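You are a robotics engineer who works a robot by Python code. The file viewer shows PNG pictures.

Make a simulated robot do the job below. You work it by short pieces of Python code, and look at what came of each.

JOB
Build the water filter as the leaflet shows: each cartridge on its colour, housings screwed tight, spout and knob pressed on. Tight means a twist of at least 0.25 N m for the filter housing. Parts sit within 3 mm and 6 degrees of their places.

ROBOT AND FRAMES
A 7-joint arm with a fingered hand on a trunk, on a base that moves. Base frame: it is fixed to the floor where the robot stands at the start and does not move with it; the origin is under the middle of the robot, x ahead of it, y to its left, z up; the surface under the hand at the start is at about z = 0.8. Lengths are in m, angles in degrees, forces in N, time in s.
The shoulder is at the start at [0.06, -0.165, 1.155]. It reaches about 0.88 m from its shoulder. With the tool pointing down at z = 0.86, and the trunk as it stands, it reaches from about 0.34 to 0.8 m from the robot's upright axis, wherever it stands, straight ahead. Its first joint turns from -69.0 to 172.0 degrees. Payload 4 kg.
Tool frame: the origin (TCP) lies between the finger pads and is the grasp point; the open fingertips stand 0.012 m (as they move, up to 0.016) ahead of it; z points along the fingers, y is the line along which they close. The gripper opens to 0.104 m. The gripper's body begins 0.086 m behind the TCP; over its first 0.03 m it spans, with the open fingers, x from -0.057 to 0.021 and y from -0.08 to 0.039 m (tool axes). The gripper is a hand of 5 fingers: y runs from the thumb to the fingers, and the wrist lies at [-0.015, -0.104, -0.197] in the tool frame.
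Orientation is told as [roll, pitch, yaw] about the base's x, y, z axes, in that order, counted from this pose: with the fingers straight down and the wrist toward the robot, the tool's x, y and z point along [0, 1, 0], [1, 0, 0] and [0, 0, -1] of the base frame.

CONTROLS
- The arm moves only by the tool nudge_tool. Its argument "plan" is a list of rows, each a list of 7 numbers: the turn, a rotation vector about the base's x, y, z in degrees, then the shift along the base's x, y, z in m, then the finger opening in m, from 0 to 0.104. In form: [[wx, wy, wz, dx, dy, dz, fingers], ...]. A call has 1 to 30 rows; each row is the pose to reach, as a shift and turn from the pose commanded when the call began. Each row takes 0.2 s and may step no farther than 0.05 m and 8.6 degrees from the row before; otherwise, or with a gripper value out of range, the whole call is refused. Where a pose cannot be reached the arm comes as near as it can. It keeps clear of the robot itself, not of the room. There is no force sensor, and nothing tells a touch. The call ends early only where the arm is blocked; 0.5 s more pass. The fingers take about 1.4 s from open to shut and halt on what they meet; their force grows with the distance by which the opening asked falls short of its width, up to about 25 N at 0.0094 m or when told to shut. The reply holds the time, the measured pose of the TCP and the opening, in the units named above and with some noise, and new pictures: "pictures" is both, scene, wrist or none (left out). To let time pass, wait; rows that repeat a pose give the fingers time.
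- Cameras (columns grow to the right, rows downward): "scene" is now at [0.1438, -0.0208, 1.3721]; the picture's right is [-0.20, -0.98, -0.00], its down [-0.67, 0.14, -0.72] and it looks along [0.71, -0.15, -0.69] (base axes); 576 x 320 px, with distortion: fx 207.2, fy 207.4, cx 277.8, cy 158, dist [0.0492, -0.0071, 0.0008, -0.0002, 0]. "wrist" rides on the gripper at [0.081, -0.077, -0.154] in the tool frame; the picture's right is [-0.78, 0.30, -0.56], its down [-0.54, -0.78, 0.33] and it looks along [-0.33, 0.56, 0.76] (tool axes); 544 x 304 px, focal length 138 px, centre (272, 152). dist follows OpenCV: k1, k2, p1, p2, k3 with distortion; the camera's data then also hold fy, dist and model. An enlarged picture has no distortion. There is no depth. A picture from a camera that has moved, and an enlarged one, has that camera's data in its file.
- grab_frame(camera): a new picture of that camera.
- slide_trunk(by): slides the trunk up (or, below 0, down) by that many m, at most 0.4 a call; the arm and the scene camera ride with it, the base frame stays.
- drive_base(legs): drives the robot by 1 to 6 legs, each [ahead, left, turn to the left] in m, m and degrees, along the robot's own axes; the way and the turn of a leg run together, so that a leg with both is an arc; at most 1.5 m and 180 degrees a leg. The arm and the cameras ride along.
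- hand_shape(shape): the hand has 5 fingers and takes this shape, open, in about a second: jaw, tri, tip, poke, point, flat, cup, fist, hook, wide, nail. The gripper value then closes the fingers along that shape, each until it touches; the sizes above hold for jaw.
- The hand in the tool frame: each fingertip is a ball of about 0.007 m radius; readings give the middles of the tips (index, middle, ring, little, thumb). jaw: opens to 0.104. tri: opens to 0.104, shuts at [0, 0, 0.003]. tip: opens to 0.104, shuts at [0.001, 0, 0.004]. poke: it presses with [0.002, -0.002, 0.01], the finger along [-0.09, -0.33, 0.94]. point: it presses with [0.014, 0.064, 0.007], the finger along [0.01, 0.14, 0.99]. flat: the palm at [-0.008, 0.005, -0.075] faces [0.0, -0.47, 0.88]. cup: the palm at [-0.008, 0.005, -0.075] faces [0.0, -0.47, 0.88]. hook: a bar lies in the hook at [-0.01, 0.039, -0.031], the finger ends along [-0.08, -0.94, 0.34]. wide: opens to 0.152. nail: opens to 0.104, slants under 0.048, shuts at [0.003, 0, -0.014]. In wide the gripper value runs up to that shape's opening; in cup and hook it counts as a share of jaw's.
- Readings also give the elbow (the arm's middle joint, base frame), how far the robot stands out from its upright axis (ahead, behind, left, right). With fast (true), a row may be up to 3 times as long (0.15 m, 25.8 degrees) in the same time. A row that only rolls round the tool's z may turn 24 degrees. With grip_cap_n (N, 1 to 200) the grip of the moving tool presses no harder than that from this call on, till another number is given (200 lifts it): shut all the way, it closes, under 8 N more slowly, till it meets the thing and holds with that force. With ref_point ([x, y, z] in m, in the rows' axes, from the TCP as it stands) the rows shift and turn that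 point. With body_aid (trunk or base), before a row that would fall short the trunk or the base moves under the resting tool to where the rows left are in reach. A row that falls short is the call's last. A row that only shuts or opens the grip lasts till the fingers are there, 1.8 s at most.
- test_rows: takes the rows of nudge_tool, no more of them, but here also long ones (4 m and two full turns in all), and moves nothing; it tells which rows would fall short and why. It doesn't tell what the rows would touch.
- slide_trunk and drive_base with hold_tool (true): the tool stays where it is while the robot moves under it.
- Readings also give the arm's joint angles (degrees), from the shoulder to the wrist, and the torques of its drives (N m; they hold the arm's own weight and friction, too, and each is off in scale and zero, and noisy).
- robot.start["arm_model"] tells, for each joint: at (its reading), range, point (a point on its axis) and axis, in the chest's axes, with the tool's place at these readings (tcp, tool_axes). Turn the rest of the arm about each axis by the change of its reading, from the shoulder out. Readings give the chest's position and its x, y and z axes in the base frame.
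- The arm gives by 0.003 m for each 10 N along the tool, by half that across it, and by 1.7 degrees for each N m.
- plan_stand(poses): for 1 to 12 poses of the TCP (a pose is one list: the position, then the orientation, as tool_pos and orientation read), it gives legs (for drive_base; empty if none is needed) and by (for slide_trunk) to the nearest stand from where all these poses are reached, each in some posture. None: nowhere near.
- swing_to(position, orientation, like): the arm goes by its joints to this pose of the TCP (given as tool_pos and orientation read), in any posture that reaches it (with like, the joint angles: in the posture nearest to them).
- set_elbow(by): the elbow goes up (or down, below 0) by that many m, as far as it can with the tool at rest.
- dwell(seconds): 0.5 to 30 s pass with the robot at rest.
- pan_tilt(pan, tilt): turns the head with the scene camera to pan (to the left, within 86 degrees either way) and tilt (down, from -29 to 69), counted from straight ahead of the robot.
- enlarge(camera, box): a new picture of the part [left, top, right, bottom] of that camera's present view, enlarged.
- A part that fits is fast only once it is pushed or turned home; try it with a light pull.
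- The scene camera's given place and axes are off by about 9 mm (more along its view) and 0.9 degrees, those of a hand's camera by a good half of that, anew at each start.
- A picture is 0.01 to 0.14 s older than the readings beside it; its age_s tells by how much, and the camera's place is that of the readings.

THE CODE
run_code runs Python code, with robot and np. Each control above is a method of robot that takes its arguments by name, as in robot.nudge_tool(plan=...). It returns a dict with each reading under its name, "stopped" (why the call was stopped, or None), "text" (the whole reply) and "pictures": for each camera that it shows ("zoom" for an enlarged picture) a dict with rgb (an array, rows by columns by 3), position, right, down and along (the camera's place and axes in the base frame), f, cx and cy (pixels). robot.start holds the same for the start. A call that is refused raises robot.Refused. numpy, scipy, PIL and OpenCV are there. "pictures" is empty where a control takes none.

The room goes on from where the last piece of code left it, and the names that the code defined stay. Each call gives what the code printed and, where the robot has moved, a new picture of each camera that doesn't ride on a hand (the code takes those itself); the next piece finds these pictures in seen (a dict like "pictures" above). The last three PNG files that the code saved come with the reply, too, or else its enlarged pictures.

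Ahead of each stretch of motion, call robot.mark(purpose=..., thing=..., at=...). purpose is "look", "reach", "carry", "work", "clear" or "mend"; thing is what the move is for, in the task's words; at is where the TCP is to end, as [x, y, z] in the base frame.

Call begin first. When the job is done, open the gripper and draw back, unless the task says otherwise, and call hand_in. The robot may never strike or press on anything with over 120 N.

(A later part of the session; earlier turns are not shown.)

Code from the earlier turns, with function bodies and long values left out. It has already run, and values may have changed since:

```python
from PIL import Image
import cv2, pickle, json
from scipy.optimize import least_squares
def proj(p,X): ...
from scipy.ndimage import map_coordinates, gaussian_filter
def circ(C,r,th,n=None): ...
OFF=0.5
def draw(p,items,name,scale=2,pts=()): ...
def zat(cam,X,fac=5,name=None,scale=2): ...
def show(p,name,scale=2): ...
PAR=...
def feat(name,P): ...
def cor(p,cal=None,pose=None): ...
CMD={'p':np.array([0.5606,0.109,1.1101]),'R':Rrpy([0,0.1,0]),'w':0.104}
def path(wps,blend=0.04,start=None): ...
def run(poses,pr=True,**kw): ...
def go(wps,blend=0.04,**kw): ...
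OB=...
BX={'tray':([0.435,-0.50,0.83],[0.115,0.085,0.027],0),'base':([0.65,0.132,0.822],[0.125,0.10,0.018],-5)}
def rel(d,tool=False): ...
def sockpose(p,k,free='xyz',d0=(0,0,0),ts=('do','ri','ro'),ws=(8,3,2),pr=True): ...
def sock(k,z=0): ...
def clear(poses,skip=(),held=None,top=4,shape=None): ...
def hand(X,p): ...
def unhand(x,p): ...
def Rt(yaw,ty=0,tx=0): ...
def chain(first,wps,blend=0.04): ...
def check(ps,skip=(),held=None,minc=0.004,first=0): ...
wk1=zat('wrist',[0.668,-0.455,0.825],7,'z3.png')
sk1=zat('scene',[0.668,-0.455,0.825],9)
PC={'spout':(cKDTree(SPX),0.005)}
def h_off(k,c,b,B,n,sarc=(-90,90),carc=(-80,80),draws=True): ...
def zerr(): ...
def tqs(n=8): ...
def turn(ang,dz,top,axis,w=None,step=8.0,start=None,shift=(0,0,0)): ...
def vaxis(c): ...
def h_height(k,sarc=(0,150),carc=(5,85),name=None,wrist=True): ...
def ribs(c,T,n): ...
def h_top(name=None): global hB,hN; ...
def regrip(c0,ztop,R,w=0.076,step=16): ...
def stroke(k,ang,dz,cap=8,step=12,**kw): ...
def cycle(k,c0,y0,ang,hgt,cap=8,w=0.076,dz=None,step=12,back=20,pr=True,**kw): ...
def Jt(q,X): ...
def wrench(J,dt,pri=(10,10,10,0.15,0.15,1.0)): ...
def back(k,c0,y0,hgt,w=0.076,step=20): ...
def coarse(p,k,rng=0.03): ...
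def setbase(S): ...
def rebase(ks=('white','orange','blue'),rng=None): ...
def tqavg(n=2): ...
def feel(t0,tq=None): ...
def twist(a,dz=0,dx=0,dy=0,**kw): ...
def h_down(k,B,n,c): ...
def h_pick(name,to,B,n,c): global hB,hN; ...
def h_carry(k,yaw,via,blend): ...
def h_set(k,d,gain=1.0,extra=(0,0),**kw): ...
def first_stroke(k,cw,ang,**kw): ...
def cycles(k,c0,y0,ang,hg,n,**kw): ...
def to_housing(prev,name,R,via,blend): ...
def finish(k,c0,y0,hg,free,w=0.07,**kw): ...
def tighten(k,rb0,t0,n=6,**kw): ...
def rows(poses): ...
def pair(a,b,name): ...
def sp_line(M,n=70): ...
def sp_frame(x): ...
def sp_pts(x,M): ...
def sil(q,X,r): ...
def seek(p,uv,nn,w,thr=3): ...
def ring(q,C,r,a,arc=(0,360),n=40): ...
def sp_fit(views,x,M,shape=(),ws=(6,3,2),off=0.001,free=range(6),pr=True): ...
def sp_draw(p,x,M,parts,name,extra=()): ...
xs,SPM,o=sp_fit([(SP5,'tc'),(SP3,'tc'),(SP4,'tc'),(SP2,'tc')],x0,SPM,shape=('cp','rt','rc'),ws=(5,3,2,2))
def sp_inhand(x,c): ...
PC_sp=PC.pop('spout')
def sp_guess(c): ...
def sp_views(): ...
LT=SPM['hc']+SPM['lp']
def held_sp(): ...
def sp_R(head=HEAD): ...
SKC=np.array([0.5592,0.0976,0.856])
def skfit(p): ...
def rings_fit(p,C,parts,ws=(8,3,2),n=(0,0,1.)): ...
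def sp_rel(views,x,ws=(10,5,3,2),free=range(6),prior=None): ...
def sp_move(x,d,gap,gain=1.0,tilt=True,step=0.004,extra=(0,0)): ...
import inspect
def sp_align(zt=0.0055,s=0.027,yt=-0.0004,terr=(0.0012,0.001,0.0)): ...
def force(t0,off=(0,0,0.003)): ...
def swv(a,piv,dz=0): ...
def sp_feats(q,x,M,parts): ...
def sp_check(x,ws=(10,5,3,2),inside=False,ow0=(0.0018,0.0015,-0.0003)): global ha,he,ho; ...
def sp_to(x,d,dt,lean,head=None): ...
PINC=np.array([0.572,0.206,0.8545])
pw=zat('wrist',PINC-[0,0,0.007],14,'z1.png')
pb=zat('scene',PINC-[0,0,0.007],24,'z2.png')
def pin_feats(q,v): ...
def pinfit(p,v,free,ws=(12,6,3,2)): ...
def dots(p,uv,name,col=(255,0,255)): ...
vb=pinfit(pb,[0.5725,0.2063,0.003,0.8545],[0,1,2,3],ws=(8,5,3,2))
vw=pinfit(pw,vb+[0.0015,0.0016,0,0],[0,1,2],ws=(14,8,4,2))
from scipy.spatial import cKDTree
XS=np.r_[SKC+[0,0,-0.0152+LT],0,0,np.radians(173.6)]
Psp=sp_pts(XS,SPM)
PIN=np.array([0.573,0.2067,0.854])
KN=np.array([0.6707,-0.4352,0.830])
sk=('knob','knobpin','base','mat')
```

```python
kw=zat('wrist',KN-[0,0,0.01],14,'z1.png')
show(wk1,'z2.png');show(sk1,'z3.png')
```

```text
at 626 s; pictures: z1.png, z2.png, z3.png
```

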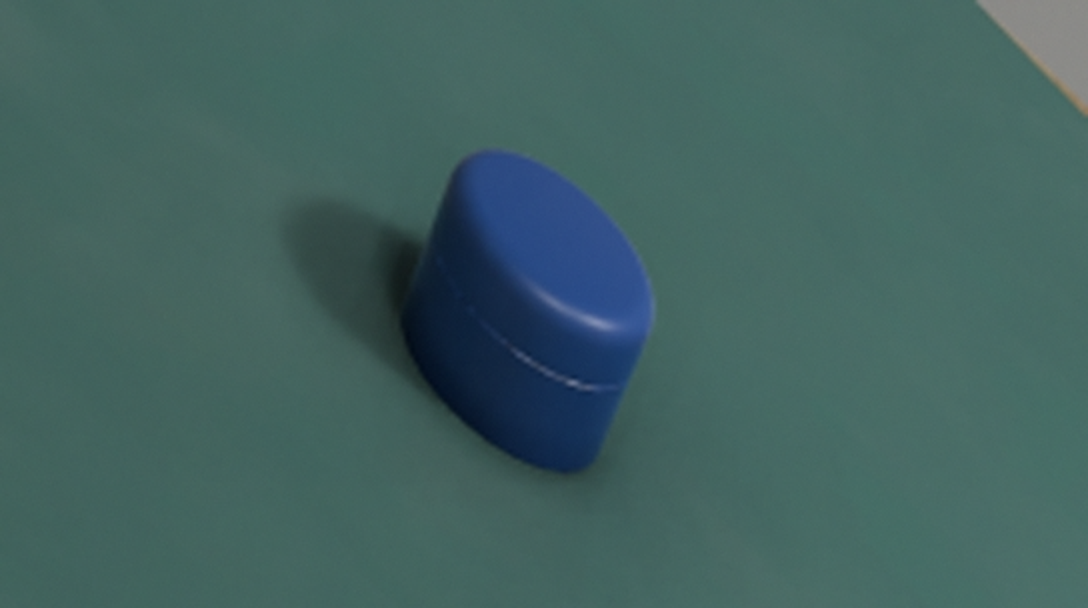

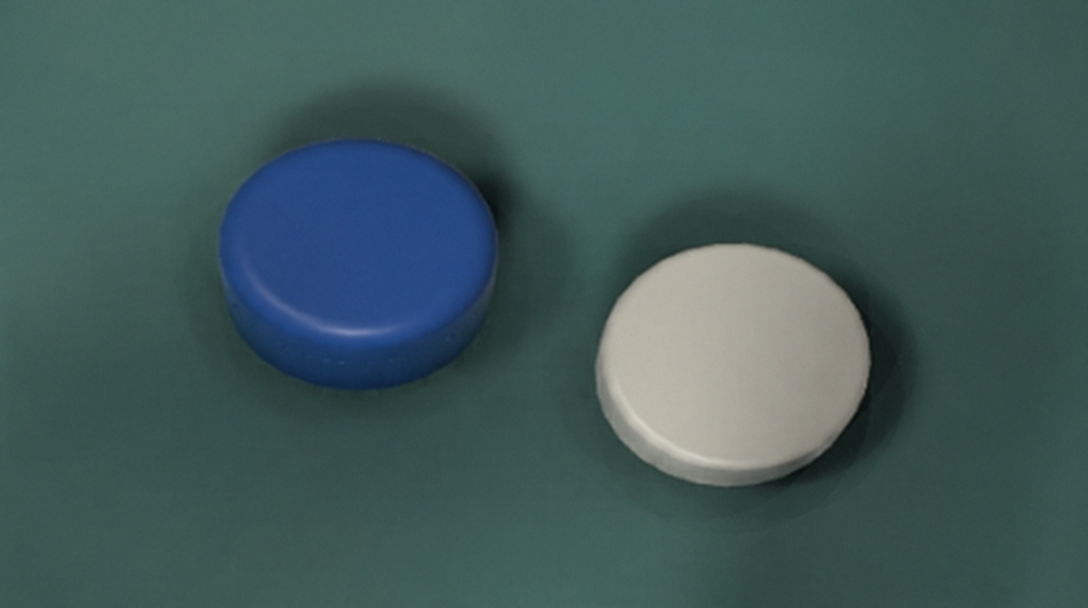

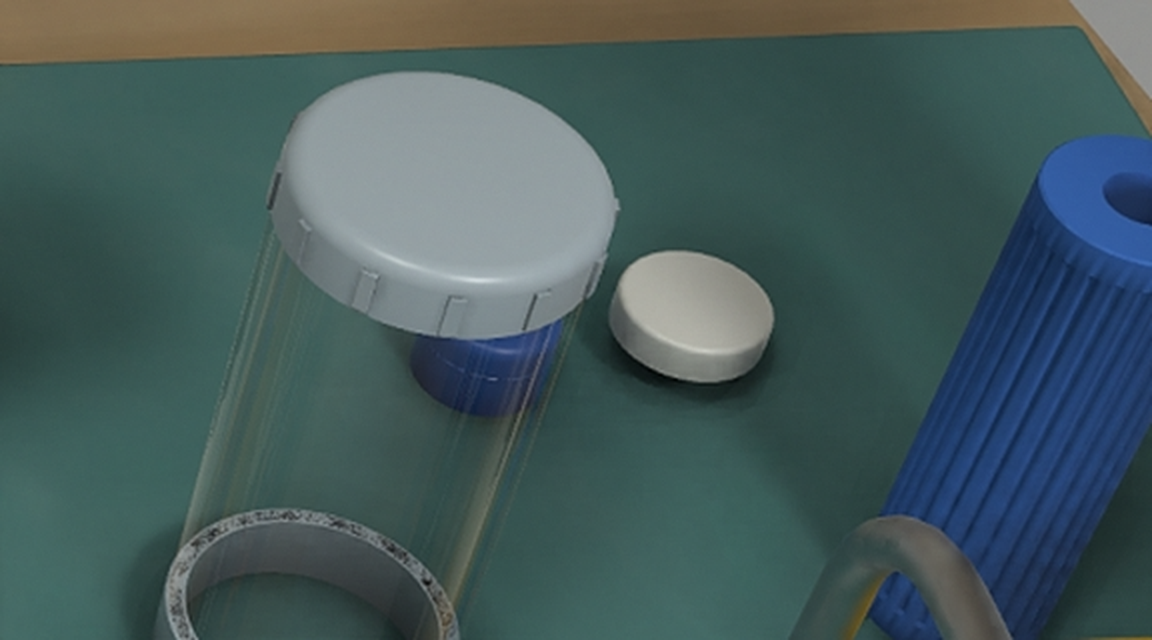

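```python
Rk=Rt(-50);GK=np.r_[KN[:2],0.8235]-Rk@[0,-0.001,0.0035];hov=GK+[0,0,0.03]
p0=CMD['p'].copy();R0=CMD['R']
first=[(p0+[0,0,-0.001],R0,0.016)]
ps=chain(first,[(p0+[0,0,0.055],R0,0.032,0.03),([0.55,-0.06,1.04],Rt(-85),0.045),(hov+[-0.015,0.04,0.085],Rt(-54),0.045),(hov,Rk,0.045,0.03)],[0.022,0.07,0.05])
print(clear(ps[:3],(),top=3));check(ps,first=3,minc=0.006);print(clear(ps[6:],(),top=5),clear([(GK,Rk,0.045)],('knob',),top=5))
```

```text
[('spout', (0.0001, 0)), ('h_blue', (0.0515, 0)), ('c_blue', (0.0644, 0))]
19 rows: every row is in reach | [('knob', (0.0178, 15)), ('mat', (0.0342, 15)), ('spout', (0.0432, 0)), ('ledge', (0.0615, 15))]
[('knob', (0.0178, 12)), ('mat', (0.0342, 12)), ('ledge', (0.0615, 12)), ('tray', (0.0874, 12)), ('holder', (0.1142, 12))] [('mat', (0.0042, 0)), ('ledge', (0.0595, 0)), ('tray', (0.077, 0)), ('holder', (0.1058, 0)), ('wall', (0.139, 0))]
at 626 s; pictures: scene
```

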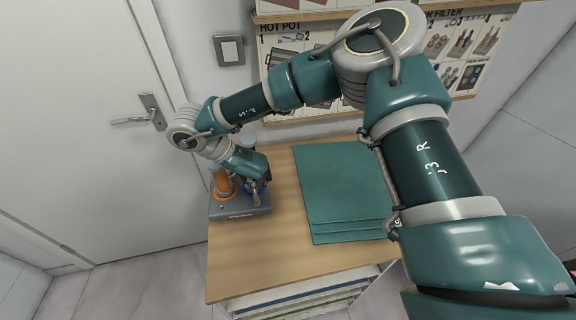

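```python
robot.mark(purpose='clear',thing='spout',at=(p0+[0,0,0.055]).tolist())
first=[(p0.copy(),R0,0.018)]
ps=chain(first,[(p0+[0,0,0.055],R0,0.032,0.03),([0.55,-0.06,1.04],Rt(-85),0.045),(hov+[-0.015,0.04,0.085],Rt(-54),0.045),(hov,Rk,0.045,0.03)],[0.022,0.07,0.05])
r=run(ps[:1],pr=False)
robot.mark(purpose='reach',thing='knob',at=hov.tolist())
r=run(ps[1:]);print(r['fingertips'])
kw=zat('wrist',KN-[0,0,0.01],6);draw(kw,[(KN-[0,0,0.001],0.0135),(KN-[0,0,0.019],0.0137)],'z1.png')
b3=zat('scene',SKC+[-0.01,0.03,0.06],5);sp_draw(b3,XS,SPM,'tc','z2.png')
```

```text
t 631.6 pos [0.6746, -0.4344, 0.8566] ori [0.2, -0.1, -50.4] w 0.0443 err mm [ 3.3  1.6 -0.4] deg [ 0.1 -0.2 -0.4] 
  q [88.5, 55.9, -119.5, 47.6, -103.0, 41.3, -121.1] tq [18.98, -1.57, 6.49, -3.21, -0.35, -0.35, 0.34] chz 1.1905
[[0.0086, 0.0297, 0.0036], [-0.0082, 0.0301, 0.0036], [-0.0257, -0.0073, -0.0548], [-0.0361, -0.008, -0.0617], [0.0006, -0.0316, 0.0032]]
at 632 s; pictures: scene, z1.png, z2.png
```

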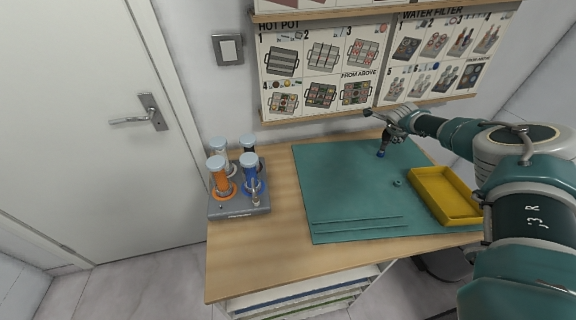

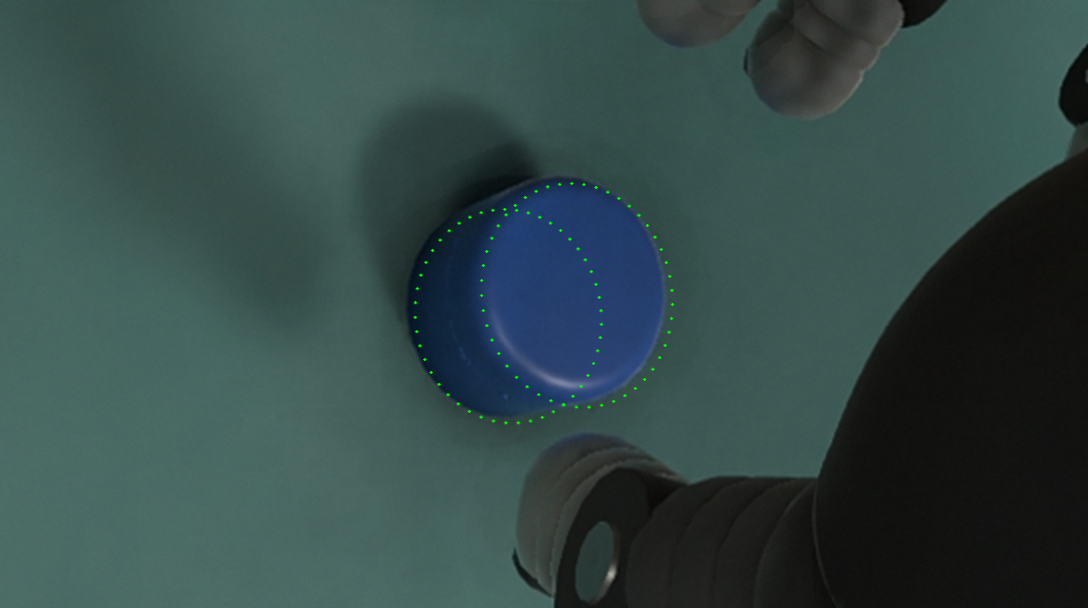

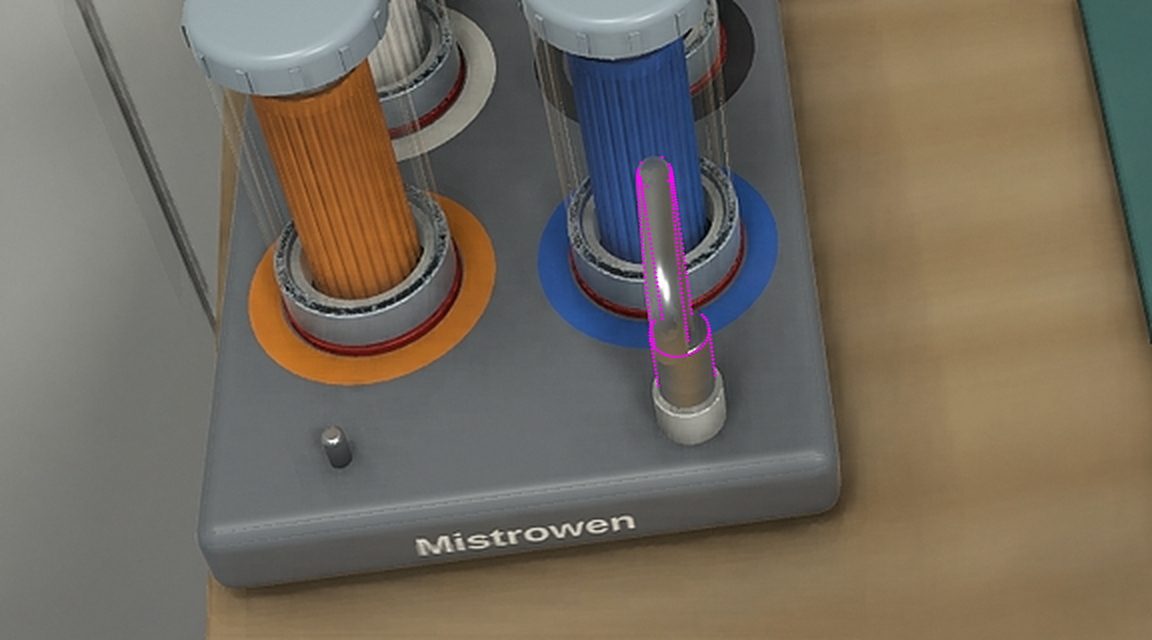

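```python
KM=dict(r=0.0137,h=0.019,rf=0.0022)
def kn_feats(q,x,M=None,parts='bst'):
    """x: middle of the knob's underside, tilt x, y"""
    M=KM if M is None else M;a=np.r_[x[3:5],1];a/=np.linalg.norm(a);B=x[:3];o=[]
    if 'b' in parts: o.append(ring(q,B,M['r'],a,(-82,82),34))
    if 's' in parts: o.append(sil(q,B+a*np.linspace(0.001,M['h']-M['rf'],8)[:,None],M['r']))
    if 't' in parts:
        T=B+a*(M['h']-M['rf']);a0=np.arctan2(q['position'][1]-T[1],q['position'][0]-T[0]);X=circ(T,M['r']-M['rf'],a0+np.radians(np.linspace(92,268,36)),a)
        uv,nn=sil(q,X,M['rf']);c=proj(q,T)[0];d1,d2=np.linalg.norm(uv[:36]-c,axis=1).mean(),np.linalg.norm(uv[36:]-c,axis=1).mean();o.append((uv[:36],nn[:36]) if d1>d2 else (uv[36:],nn[36:]))
    return np.vstack([z[0] for z in o]),np.vstack([z[1] for z in o])
def blue(p,uv,nn,w):
    """outline of the blue knob: edges with blue on the inner side"""
    E,ok=seek(p,uv,nn,w,thr=3);im=p['rgb'].astype(float)
    def bl(P):
        v=np.stack([map_coordinates(im[...,i],[P[:,1]-OFF,P[:,0]-OFF],order=1,mode='nearest') for i in range(3)],-1);return (v[:,2]-0.5*(v[:,0]+v[:,1]))/(v.sum(1)+15)
    b1,b2=bl(E+nn*3),bl(E-nn*3);return E,ok&(np.maximum(b1,b2)>0.12)&(np.minimum(b1,b2)<0.6*np.maximum(b1,b2))
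def knfit(views,x,free=(0,1),mfree=(),ws=(12,6,3,2),M=None,pri=None):
    M=dict(KM if M is None else M);x=np.array(x,float);x0=x.copy();free=list(free);qs=[cor(v[0]) for v in views]
    def un(u):
        y=x.copy();y[free]=u[:len(free)];m=dict(M);m.update(zip(mfree,u[len(free):]));return y,m
    for w in ws:
        Es=[blue(p,*kn_feats(q,x+np.r_[o,0,0],M,pt),w) for (p,pt,o),q in zip(views,qs)]
        def f(u):
            y,m=un(u);R_=[]
            for (p,pt,o),q,(E,ok) in zip(views,qs,Es):
                uv,nn=kn_feats(q,y+np.r_[o,0,0],m,pt);R_.append(((E-uv)*nn).sum(1)[ok])
            if pri is not None: R_.append((y-x0)[free]/np.array(pri)[free])
            return np.concatenate(R_)
        s=least_squares(f,np.r_[x[free],[M[k] for k in mfree]],loss='cauchy',f_scale=0.5,x_scale=np.r_[np.array([1e-3]*3+[0.02]*2)[free],[1e-3]*len(mfree)]);x,M=un(s.x)
    print('knob',x[:3],'tilt',np.degrees(x[3:]).round(1),{k:round(M[k],5) for k in mfree},[int(e[1].sum()) for e in Es],'med',np.median(np.abs(s.fun)).round(2));return x,M
Z3=np.zeros(3)
kw=zat('wrist',KN-[0,0,0.01],8);kb=zat('scene',KN-[0,0,0.01],24)
xk,M1=knfit([(kw,'bst',Z3)],[KN[0]+0.001,KN[1],0.811,0,0],(0,1),('r','h'))
xb,M2=knfit([(kb,'bst',Z3)],[KN[0],KN[1],0.811,0,0],(0,1),('r','h'),ws=(16,8,4,2))
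dots(kw,kn_feats(cor(kw),xk,M1)[0],'z1.png');dots(kb,kn_feats(cor(kb),xb,M2)[0],'z2.png')
print('in hand',hand(xk[:3]+[0,0,0.0125],kw))
```

```text
knob [ 0.6719 -0.4347  0.811 ] tilt [0. 0.] {'r': np.float64(0.01389), 'h': np.float64(0.01874)} [83] med 0.26
knob [ 0.6701 -0.4354  0.811 ] tilt [0. 0.] {'r': np.float64(0.01383), 'h': np.float64(0.01928)} [68] med 0.19
in hand [-0.0004 -0.0014  0.0335]
at 632 s; pictures: z1.png, z2.png
```

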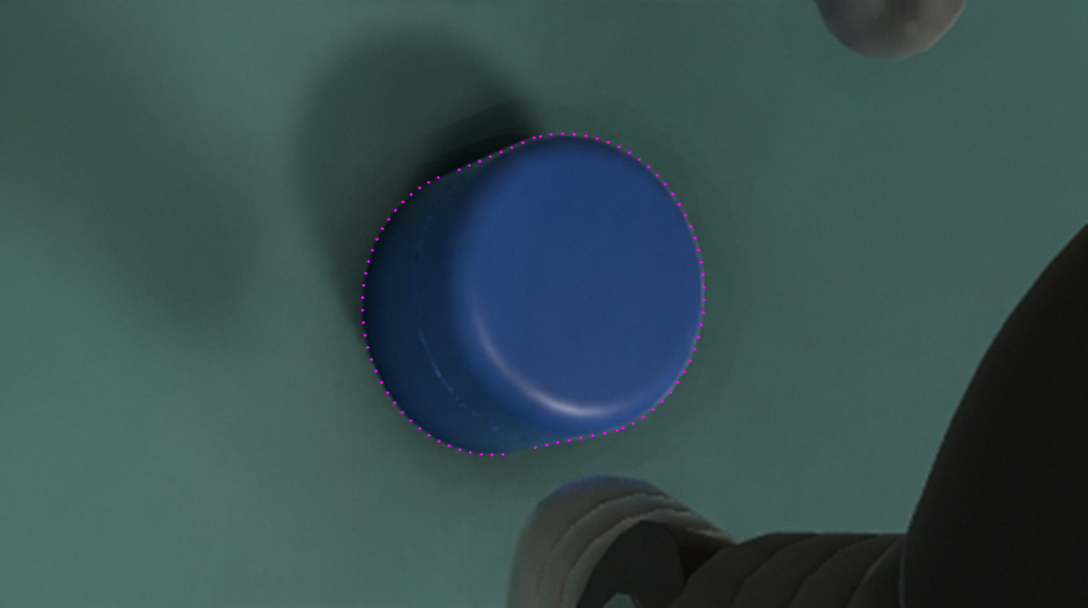

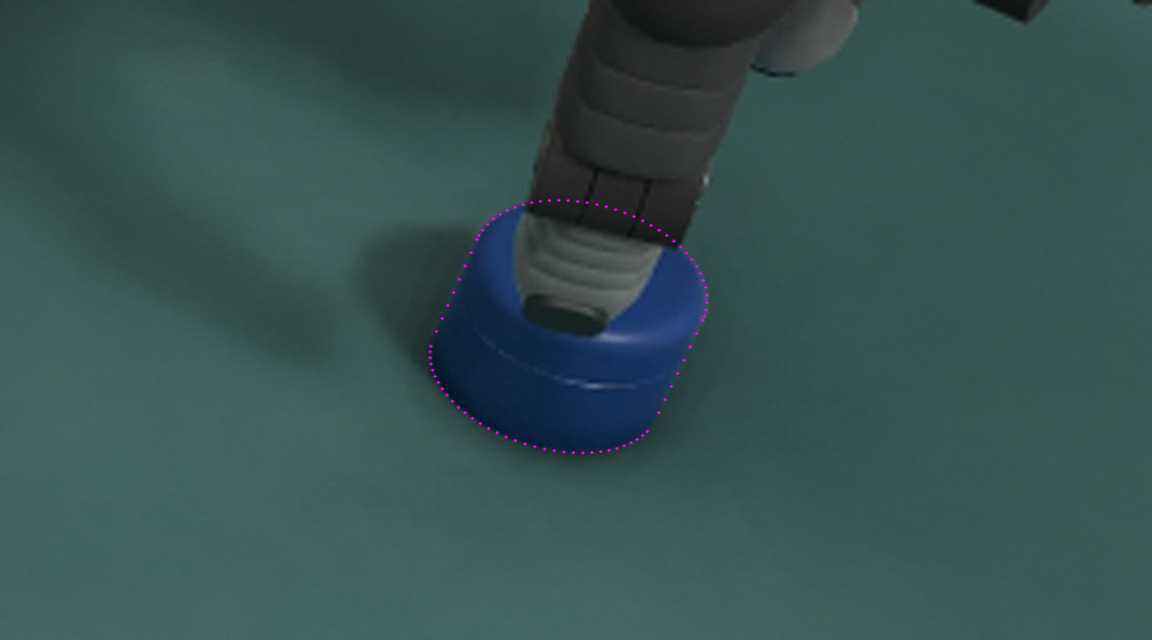

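```python
KM.update(r=0.0138,h=0.019)
g=rel([-0.0003,-0.0005,0.030],True)+[-0.0005,0,0];R=CMD['R']
robot.mark(purpose='reach',thing='knob',at=g.tolist())
ps=path([(g,R,0.038,0.015)]);ps.append((g,R,0.0));r=run(ps,grip_cap_n=14);print(r['fingertips'])
kw=zat('wrist',KN-[0,0,0.01],6);kb=zat('scene',KN-[0,0,0.005],20)
xk,_=knfit([(kw,'bst',Z3)],xk,(0,1),ws=(16,8,4,2))
dots(kw,kn_feats(cor(kw),xk)[0],'z1.png');show(kb,'z2.png')
print('in hand',hand(xk[:3]+[0,0,0.0125],kw))
```

```text
t 633.7 pos [0.6714, -0.434, 0.8278] ori [0.2, -0.1, -50.4] w 0.0208 err mm [1.1 1.8 0.8] deg [ 0.1 -0.2 -0.4] 
  q [84.3, 54.2, -119.2, 44.8, -102.3, 38.2, -120.2] tq [18.56, -0.66, 5.87, -2.8, -0.34, -0.42, 0.28] chz 1.1905
[[0.0085, 0.0154, 0.0038], [-0.0081, 0.0161, 0.004], [-0.0246, -0.0069, -0.0573], [-0.0356, -0.0073, -0.063], [-0.0001, -0.022, 0.0024]]
knob [ 0.6696 -0.4324  0.811 ] tilt [0. 0.] {} [62] med 0.33
in hand [-0.0003 -0.0022  0.0043]
at 634 s; pictures: scene, z1.png, z2.png
```

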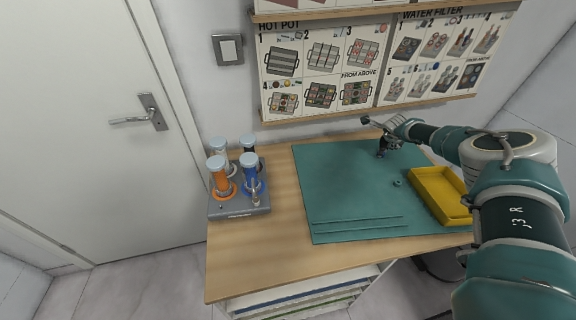

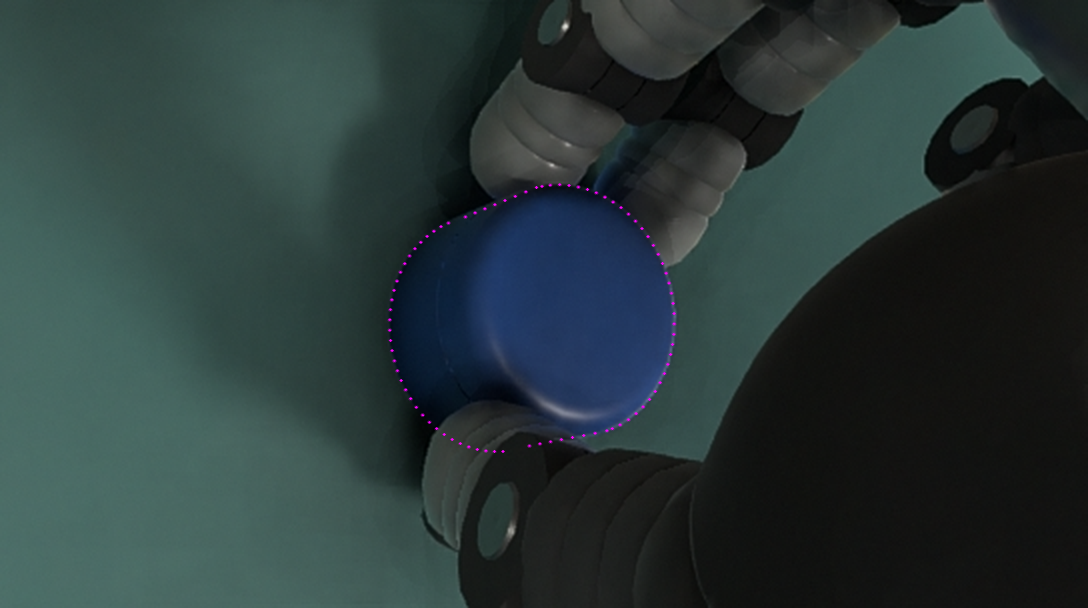

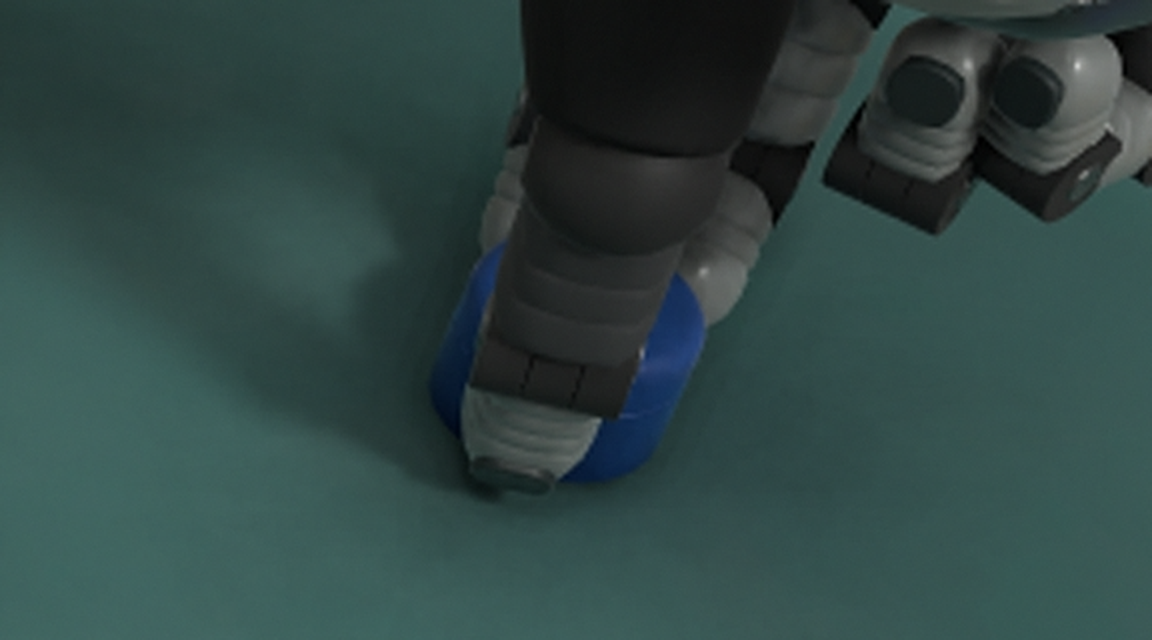

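```python
HB=hand(xk[:3],kw);print(HB)
held_k=np.array([np.r_[HB+[0,0,-0.0095],0.0165]])
OB.pop('knob',None)
Rp=Rt(-97);terr=np.array([0.0012,0.0015,0.0004])
hv=np.r_[PIN[:2],0.870]-Rp@HB-terr+[0.0015,0.0013,0]
p0=CMD['p'].copy();R0=CMD['R']
ps=path([(p0+[-0.01,0.02,0.09],R0,0.0),([0.585,-0.08,1.035],Rt(-75),0.0),(hv+[-0.022,0.0,0.15],Rp,0.0),(hv+[-0.004,0,0.03],Rp,0.0,0.035),(hv,Rp,0.0,0.015)],[0.04,0.1,0.05,0.012])
check(ps,skip=('knobpin',),held=held_k,first=2,minc=0.01);print(clear(ps[2:],('knobpin','h_orange','c_orange','boss_orange'),held_k))
robot.mark(purpose='carry',thing='knob',at=hv.tolist())
r=run(ps);print(r['fingertips'])
kw=zat('wrist',PIN+[0.005,0,0.01],5,'z1.png');kb=zat('scene',PIN+[0,0,0.01],14,'z2.png')
```

```text
[-0.0004 -0.0021  0.0168]
23 rows: every row is in reach | [('h_orange', (0.0164, 20)), ('base', (0.0226, 20)), ('c_orange', (0.0313, 20)), ('boss_orange', (0.0321, 20))]
[('base', (0.0226, 20)), ('spout', (0.0369, 12)), ('h_blue', (0.0445, 12)), ('pin_orange', (0.0455, 20))]
t 639.5 pos [0.5738, 0.2061, 0.8869] ori [0.1, 0.0, -97.1] w 0.019 err mm [0.4 1.8 0.5] deg [-0.  -0.1 -0.1] 
  q [86.6, -2.5, -103.3, 66.5, -97.0, 112.5, -14.5] tq [21.31, -2.21, 7.1, -0.64, -0.13, 0.61, 0.17] chz 1.1841
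[[0.0085, 0.0154, 0.0038], [-0.0081, 0.0161, 0.004], [-0.0248, -0.0044, -0.0665], [-0.0361, -0.0065, -0.0717], [0.0, -0.0199, 0.0029]]
at 640 s; pictures: scene, z1.png, z2.png
```

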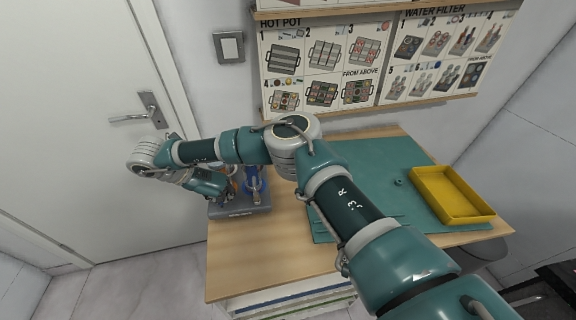

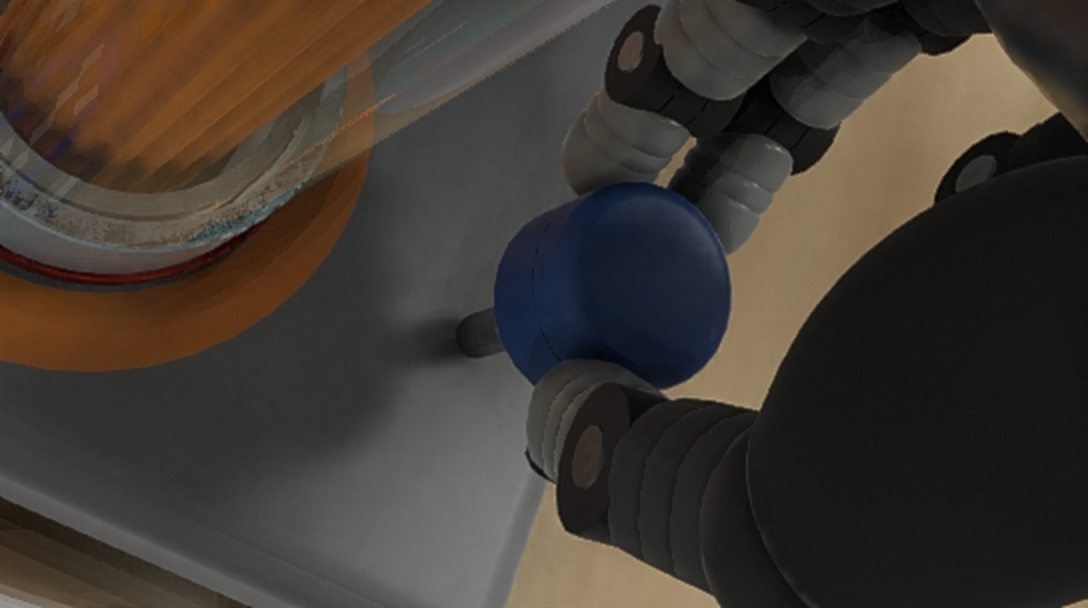

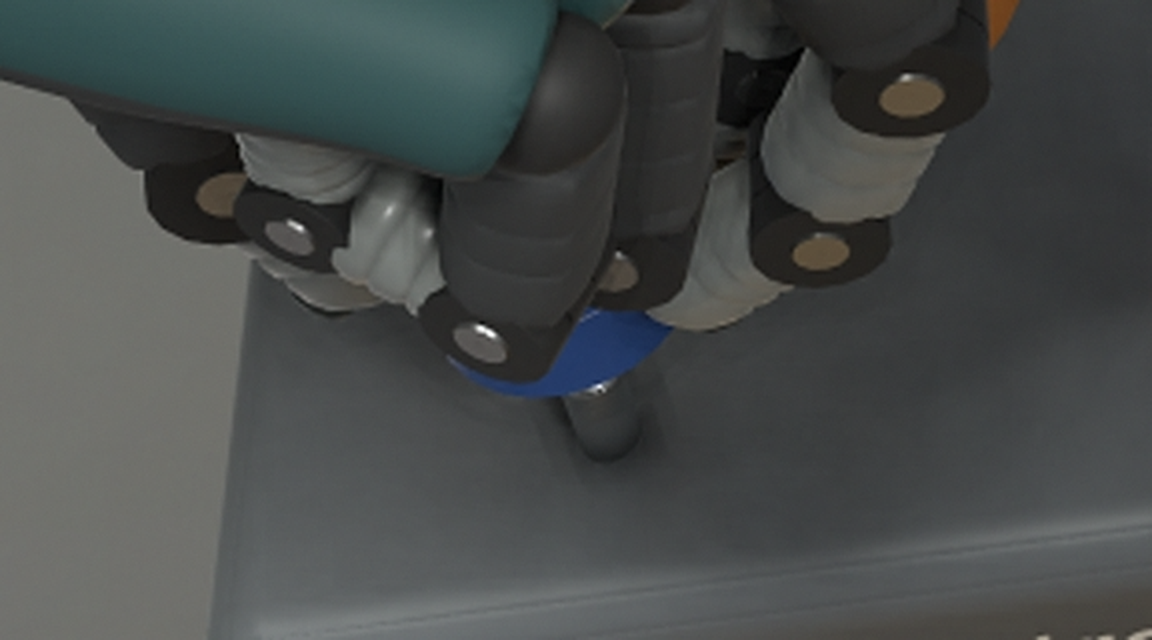

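```python
UP=np.array([0,0,1.]);PF=np.r_[PIN[:2],0.840]
def shiftfit(p,C,F,ws,thr=2):
    q=cor(p);v=C-q['position'];v/=np.linalg.norm(v);e1=np.cross(v,UP);e1/=np.linalg.norm(e1);e2=np.cross(v,e1);d=np.zeros(2)
    for w in ws:
        E,ok=seek(p,*F(q,C+e1*d[0]+e2*d[1]),w,thr=thr)
        def f(u): uv,nn=F(q,C+e1*u[0]+e2*u[1]);return ((E-uv)*nn).sum(1)[ok]
        s=least_squares(f,d,loss='cauchy',f_scale=0.5,x_scale=0.001);d=s.x
    return e1*d[0]+e2*d[1],(int(ok.sum()),np.median(np.abs(s.fun)).round(2))
def Fpin(hmax):
    def F(q,C):
        o=[ring(q,C,0.0035,UP,(-85,85),18)]+([sil(q,C+UP*np.linspace(0.0005,hmax,8)[:,None],0.0035)] if hmax>0 else [])
        return np.vstack([a[0] for a in o]),np.vstack([a[1] for a in o])
    return F
kw2=zat('wrist',PIN+[0.0,0,0.008],9)
o0=np.array([0.0015,0.001,0]);ow,m=shiftfit(kw2,PF+o0,Fpin(0.006),(12,6,3,2));ow+=o0;ob,m2=shiftfit(kb,PF,Fpin(0.008),(6,3,2));print(ow*1e3,m,ob*1e3,m2)
xw=np.r_[unhand(HB,kw2),0,0]
xw,_=knfit([(kw2,'bst',Z3)],xw,(0,1,2,3,4),ws=(12,6,3,2),pri=[0.002,0.002,0.002,0.05,0.05]);print('in hand',hand(xw[:3],kw2))
xr,_=knfit([(kw2,'bst',ow),(kb,'b',ob)],xw-np.r_[ow,0,0],(0,1,2,3,4),ws=(8,4,3,2),pri=[0.003,0.003,0.003,0.05,0.05]);print('knob underside - pin top mm',((xr[:3]-PIN)*1e3).round(1))
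dots(kw2,np.vstack([kn_feats(cor(kw2),xr+np.r_[ow,0,0])[0],Fpin(0.006)(cor(kw2),PF+ow)[0]]),'z1.png')
dots(kb,np.vstack([kn_feats(cor(kb),xr+np.r_[ob,0,0],None,'b')[0],Fpin(0.008)(cor(kb),PF+ob)[0]]),'z2.png')
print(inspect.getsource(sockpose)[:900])
```

```text
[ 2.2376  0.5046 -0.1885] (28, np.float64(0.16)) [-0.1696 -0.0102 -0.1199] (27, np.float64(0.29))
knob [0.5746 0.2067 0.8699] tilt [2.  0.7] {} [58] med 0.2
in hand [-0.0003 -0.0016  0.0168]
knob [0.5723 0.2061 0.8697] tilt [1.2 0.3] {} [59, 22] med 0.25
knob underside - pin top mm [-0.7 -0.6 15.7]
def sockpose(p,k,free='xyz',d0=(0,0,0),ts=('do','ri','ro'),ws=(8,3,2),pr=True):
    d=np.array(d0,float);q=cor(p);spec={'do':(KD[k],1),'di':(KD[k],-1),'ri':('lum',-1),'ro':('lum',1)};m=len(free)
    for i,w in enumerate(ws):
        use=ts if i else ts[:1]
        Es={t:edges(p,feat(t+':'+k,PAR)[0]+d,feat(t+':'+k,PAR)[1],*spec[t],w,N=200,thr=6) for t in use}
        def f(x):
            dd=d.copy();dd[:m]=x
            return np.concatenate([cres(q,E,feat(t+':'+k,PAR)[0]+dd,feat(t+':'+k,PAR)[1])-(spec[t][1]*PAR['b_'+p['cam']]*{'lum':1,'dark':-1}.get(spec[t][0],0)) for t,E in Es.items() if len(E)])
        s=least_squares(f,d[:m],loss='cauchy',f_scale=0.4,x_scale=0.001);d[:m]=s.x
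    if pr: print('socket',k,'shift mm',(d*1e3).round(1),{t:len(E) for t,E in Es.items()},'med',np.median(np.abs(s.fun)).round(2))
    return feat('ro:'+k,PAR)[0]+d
at 640 s; pictures: z1.png, z2.png
```

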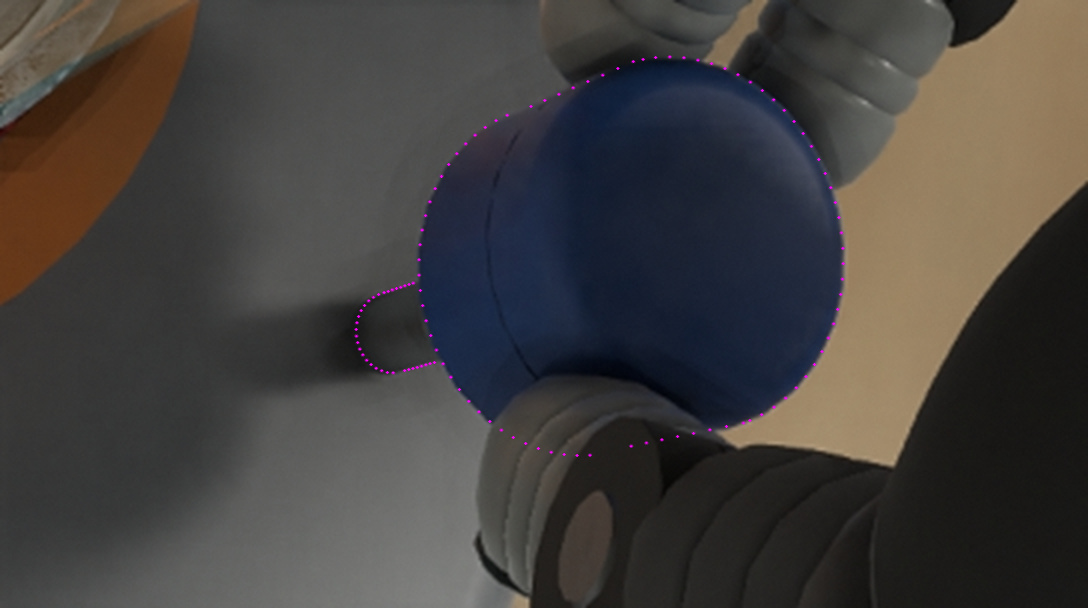

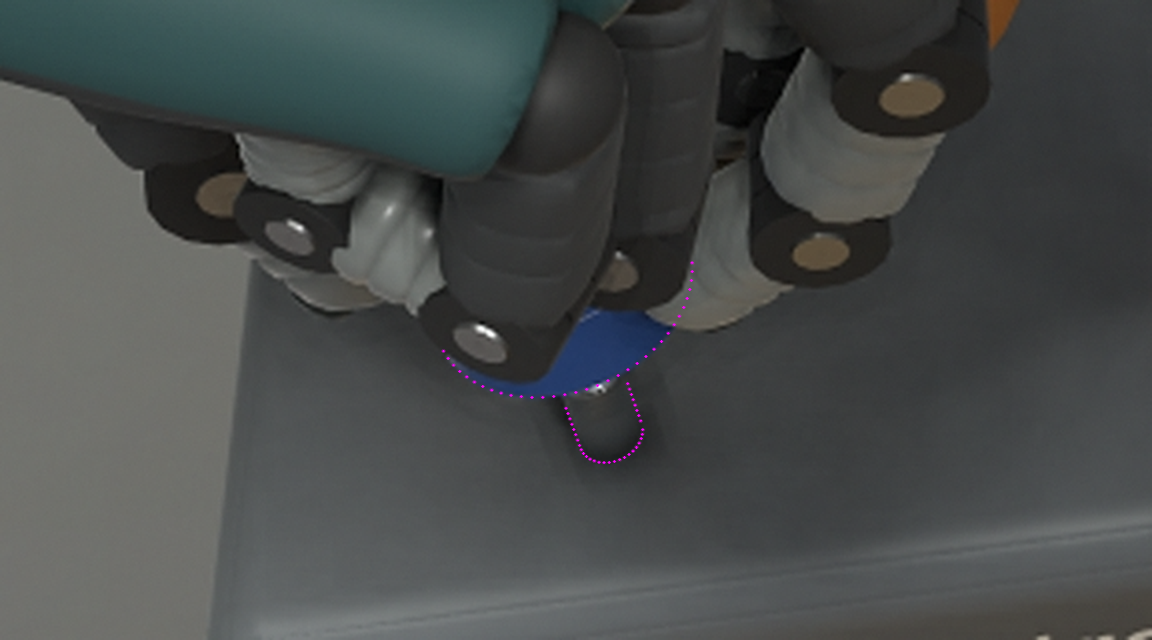

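```python
DC,DR=feat('do:orange',PAR)[:2];print(DC,DR,sock('orange',0.84))
DC=np.array(sock('orange',0.84))
def Fdisc(q,C):
    th=np.radians(np.linspace(85,195,60));uv=proj(q,circ(C,DR,th,UP));t=proj(q,circ(C,DR,th+0.01,UP))-uv;t/=np.linalg.norm(t,axis=1)[:,None];return uv,np.c_[t[:,1],-t[:,0]]
def discoff(name=None):
    p=zat('wrist',PIN+[0.02,0.005,0.0],5);o,m=shiftfit(p,DC+ow,Fdisc,(10,5,3,2),thr=6);o=o+ow
    if name: dots(p,Fdisc(cor(p),DC+o)[0],name)
    return o,m
od0,m=discoff('z3.png');print(od0*1e3,m);dref=ow-od0
HB=hand(xr[:3]+ow,kw2);print(HB)
def kncheck(xg,pinw=False):
    global kw2,kb,HB
    od,m=discoff();o=od+dref
    kw2=zat('wrist',PIN+[0.0,0,0.004],9);kb=zat('scene',PIN+[0,0,0.0],18)
    b,m2=shiftfit(kb,DC,lambda q,C:ring(q,C,DR,UP,(-60,60),40),(5,3,2),thr=6) if False else (ob,None)
    x,_=knfit([(kw2,'bst',o),(kb,'b',b)],xg,(0,1,2,3,4),ws=(12,8,4,3,2),pri=[0.003,0.003,0.003,0.05,0.05])
    HB=hand(x[:3]+o,kw2)
    print('offsets',(o*1e3).round(1),m,'knob underside - pin top mm',((x[:3]-PIN)*1e3).round(1),'in hand',HB)
    dots(kw2,np.vstack([kn_feats(cor(kw2),x+np.r_[o,0,0])[0],Fpin(0.0)(cor(kw2),PF+o)[0]]),'z1.png')
    dots(kb,np.vstack([kn_feats(cor(kb),x+np.r_[b,0,0],None,'b')[0],Fpin(0.0)(cor(kb),PF+b)[0]]),'z2.png');return x
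dd=xr[:3]-PIN
p=rel([-dd[0]-0.0005,-dd[1],0.0025-dd[2]]);R=CMD['R']
robot.mark(purpose='carry',thing='knob',at=p.tolist())
r=go([(p,R,0.0,0.005)]);tfree=np.array(r['joint torques'])
xr=kncheck(np.r_[PIN+[0,0,0.0025],xr[3:]])
```

```text
[0.6394 0.1912 0.8401] 0.04088321519188393 [0.6394 0.1912 0.84  ]
[ 2.5879  0.8467 -0.36  ] (57, np.float64(0.09))
[-0.0004 -0.0015  0.0172]
t 640.5 pos [0.5746, 0.2064, 0.8747] ori [0.0, 0.0, -97.2] w 0.0196 err mm [1.  1.5 1.5] deg [ 0.   0.  -0.2] 
  q [85.2, -2.7, -103.0, 65.6, -98.4, 112.3, -14.8] tq [21.66, -2.75, 6.94, 0.07, -0.15, 0.66, 0.25] chz 1.1804
knob [0.5729 0.2068 0.8573] tilt [-0.3 -0.1] {} [62, 22] med 0.26
offsets [ 0.9  0.6 -0.1] (54, np.float64(0.11)) knob underside - pin top mm [-0.1  0.1  3.3] in hand [-0.0007 -0.0016  0.0175]
at 641 s; pictures: scene, z3.png, z1.png, z2.png
```

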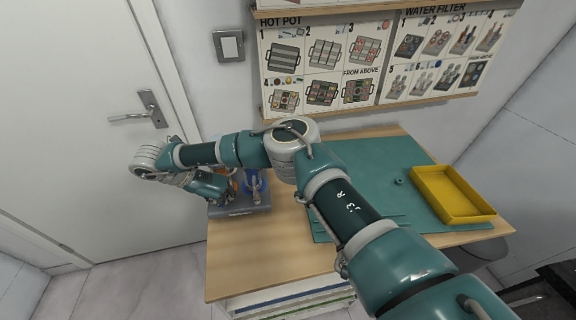

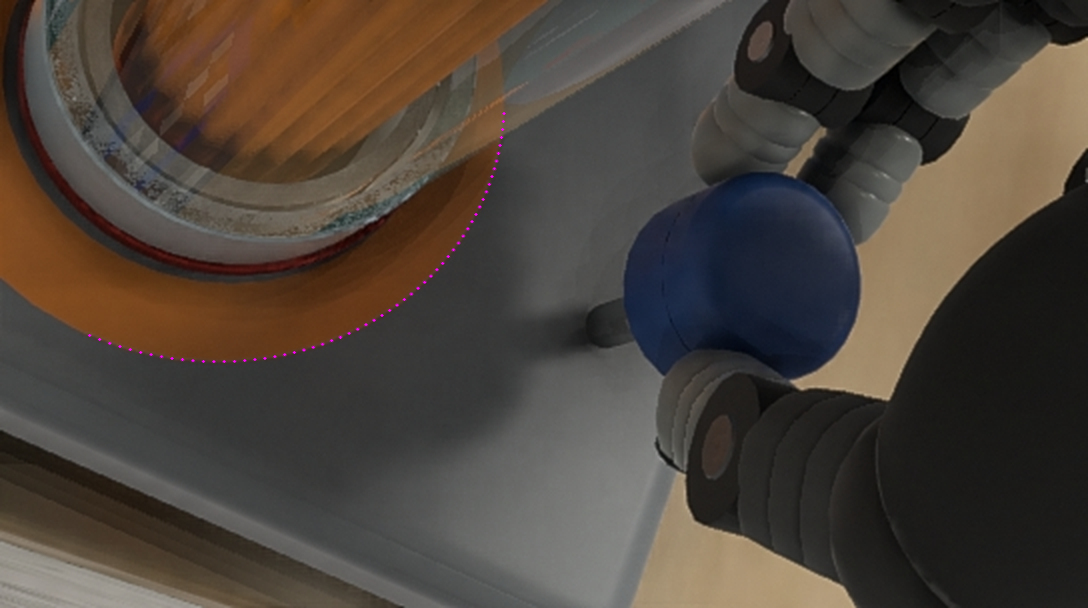

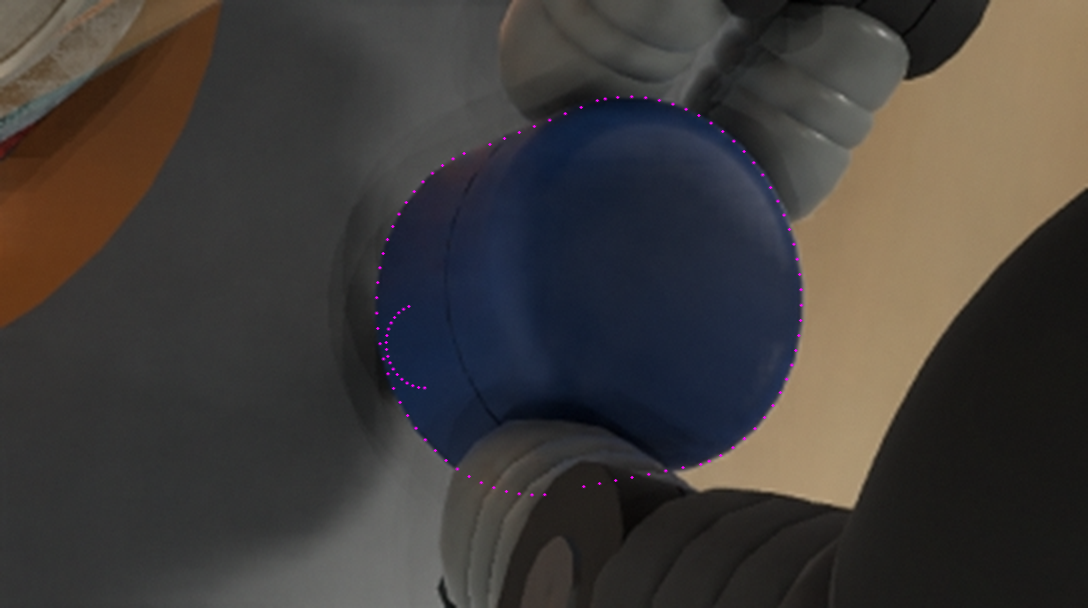

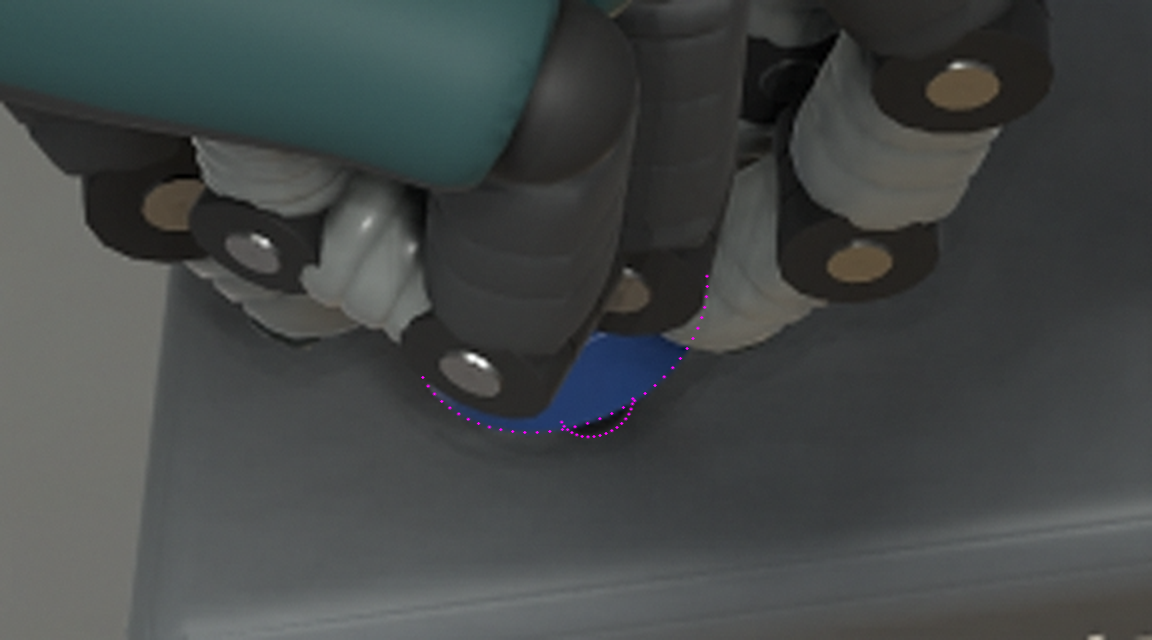

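```python
p=rel([0,0,-0.0085]);R=CMD['R']
robot.mark(purpose='work',thing='knob',at=p.tolist())
r=go([(p,R,0.0,0.003)]);force(tfree)
xr=kncheck(np.r_[PIN+[0,0,-0.004],xr[3:]])
```

```text
t 641.6 pos [0.574, 0.2071, 0.8651] ori [0.1, 0.0, -97.2] w 0.0196 err mm [0.4 2.2 0.4] deg [-0.  -0.1 -0.2] 
  q [84.4, -2.9, -103.6, 65.0, -99.0, 111.4, -14.8] tq [21.68, -3.2, 7.09, 0.19, 0.03, 0.74, 0.29] chz 1.1805
  hand exerts [-0.8  0.4  0.6] [-0.01 -0.01 -0.08] tips [[0.0085, 0.0154, 0.0038], [-0.0081, 0.0161, 0.004]] [-0.0011, -0.0208, 0.0032]
knob [0.5739 0.2072 0.8503] tilt [1.2 1.3] {} [57, 2] med 0.25
offsets [ 0.2  2.4 -0.8] (52, np.float64(0.15)) knob underside - pin top mm [ 0.9  0.5 -3.7] in hand [-0.0002 -0.0019  0.0165]
at 642 s; pictures: scene, z1.png, z2.png
```

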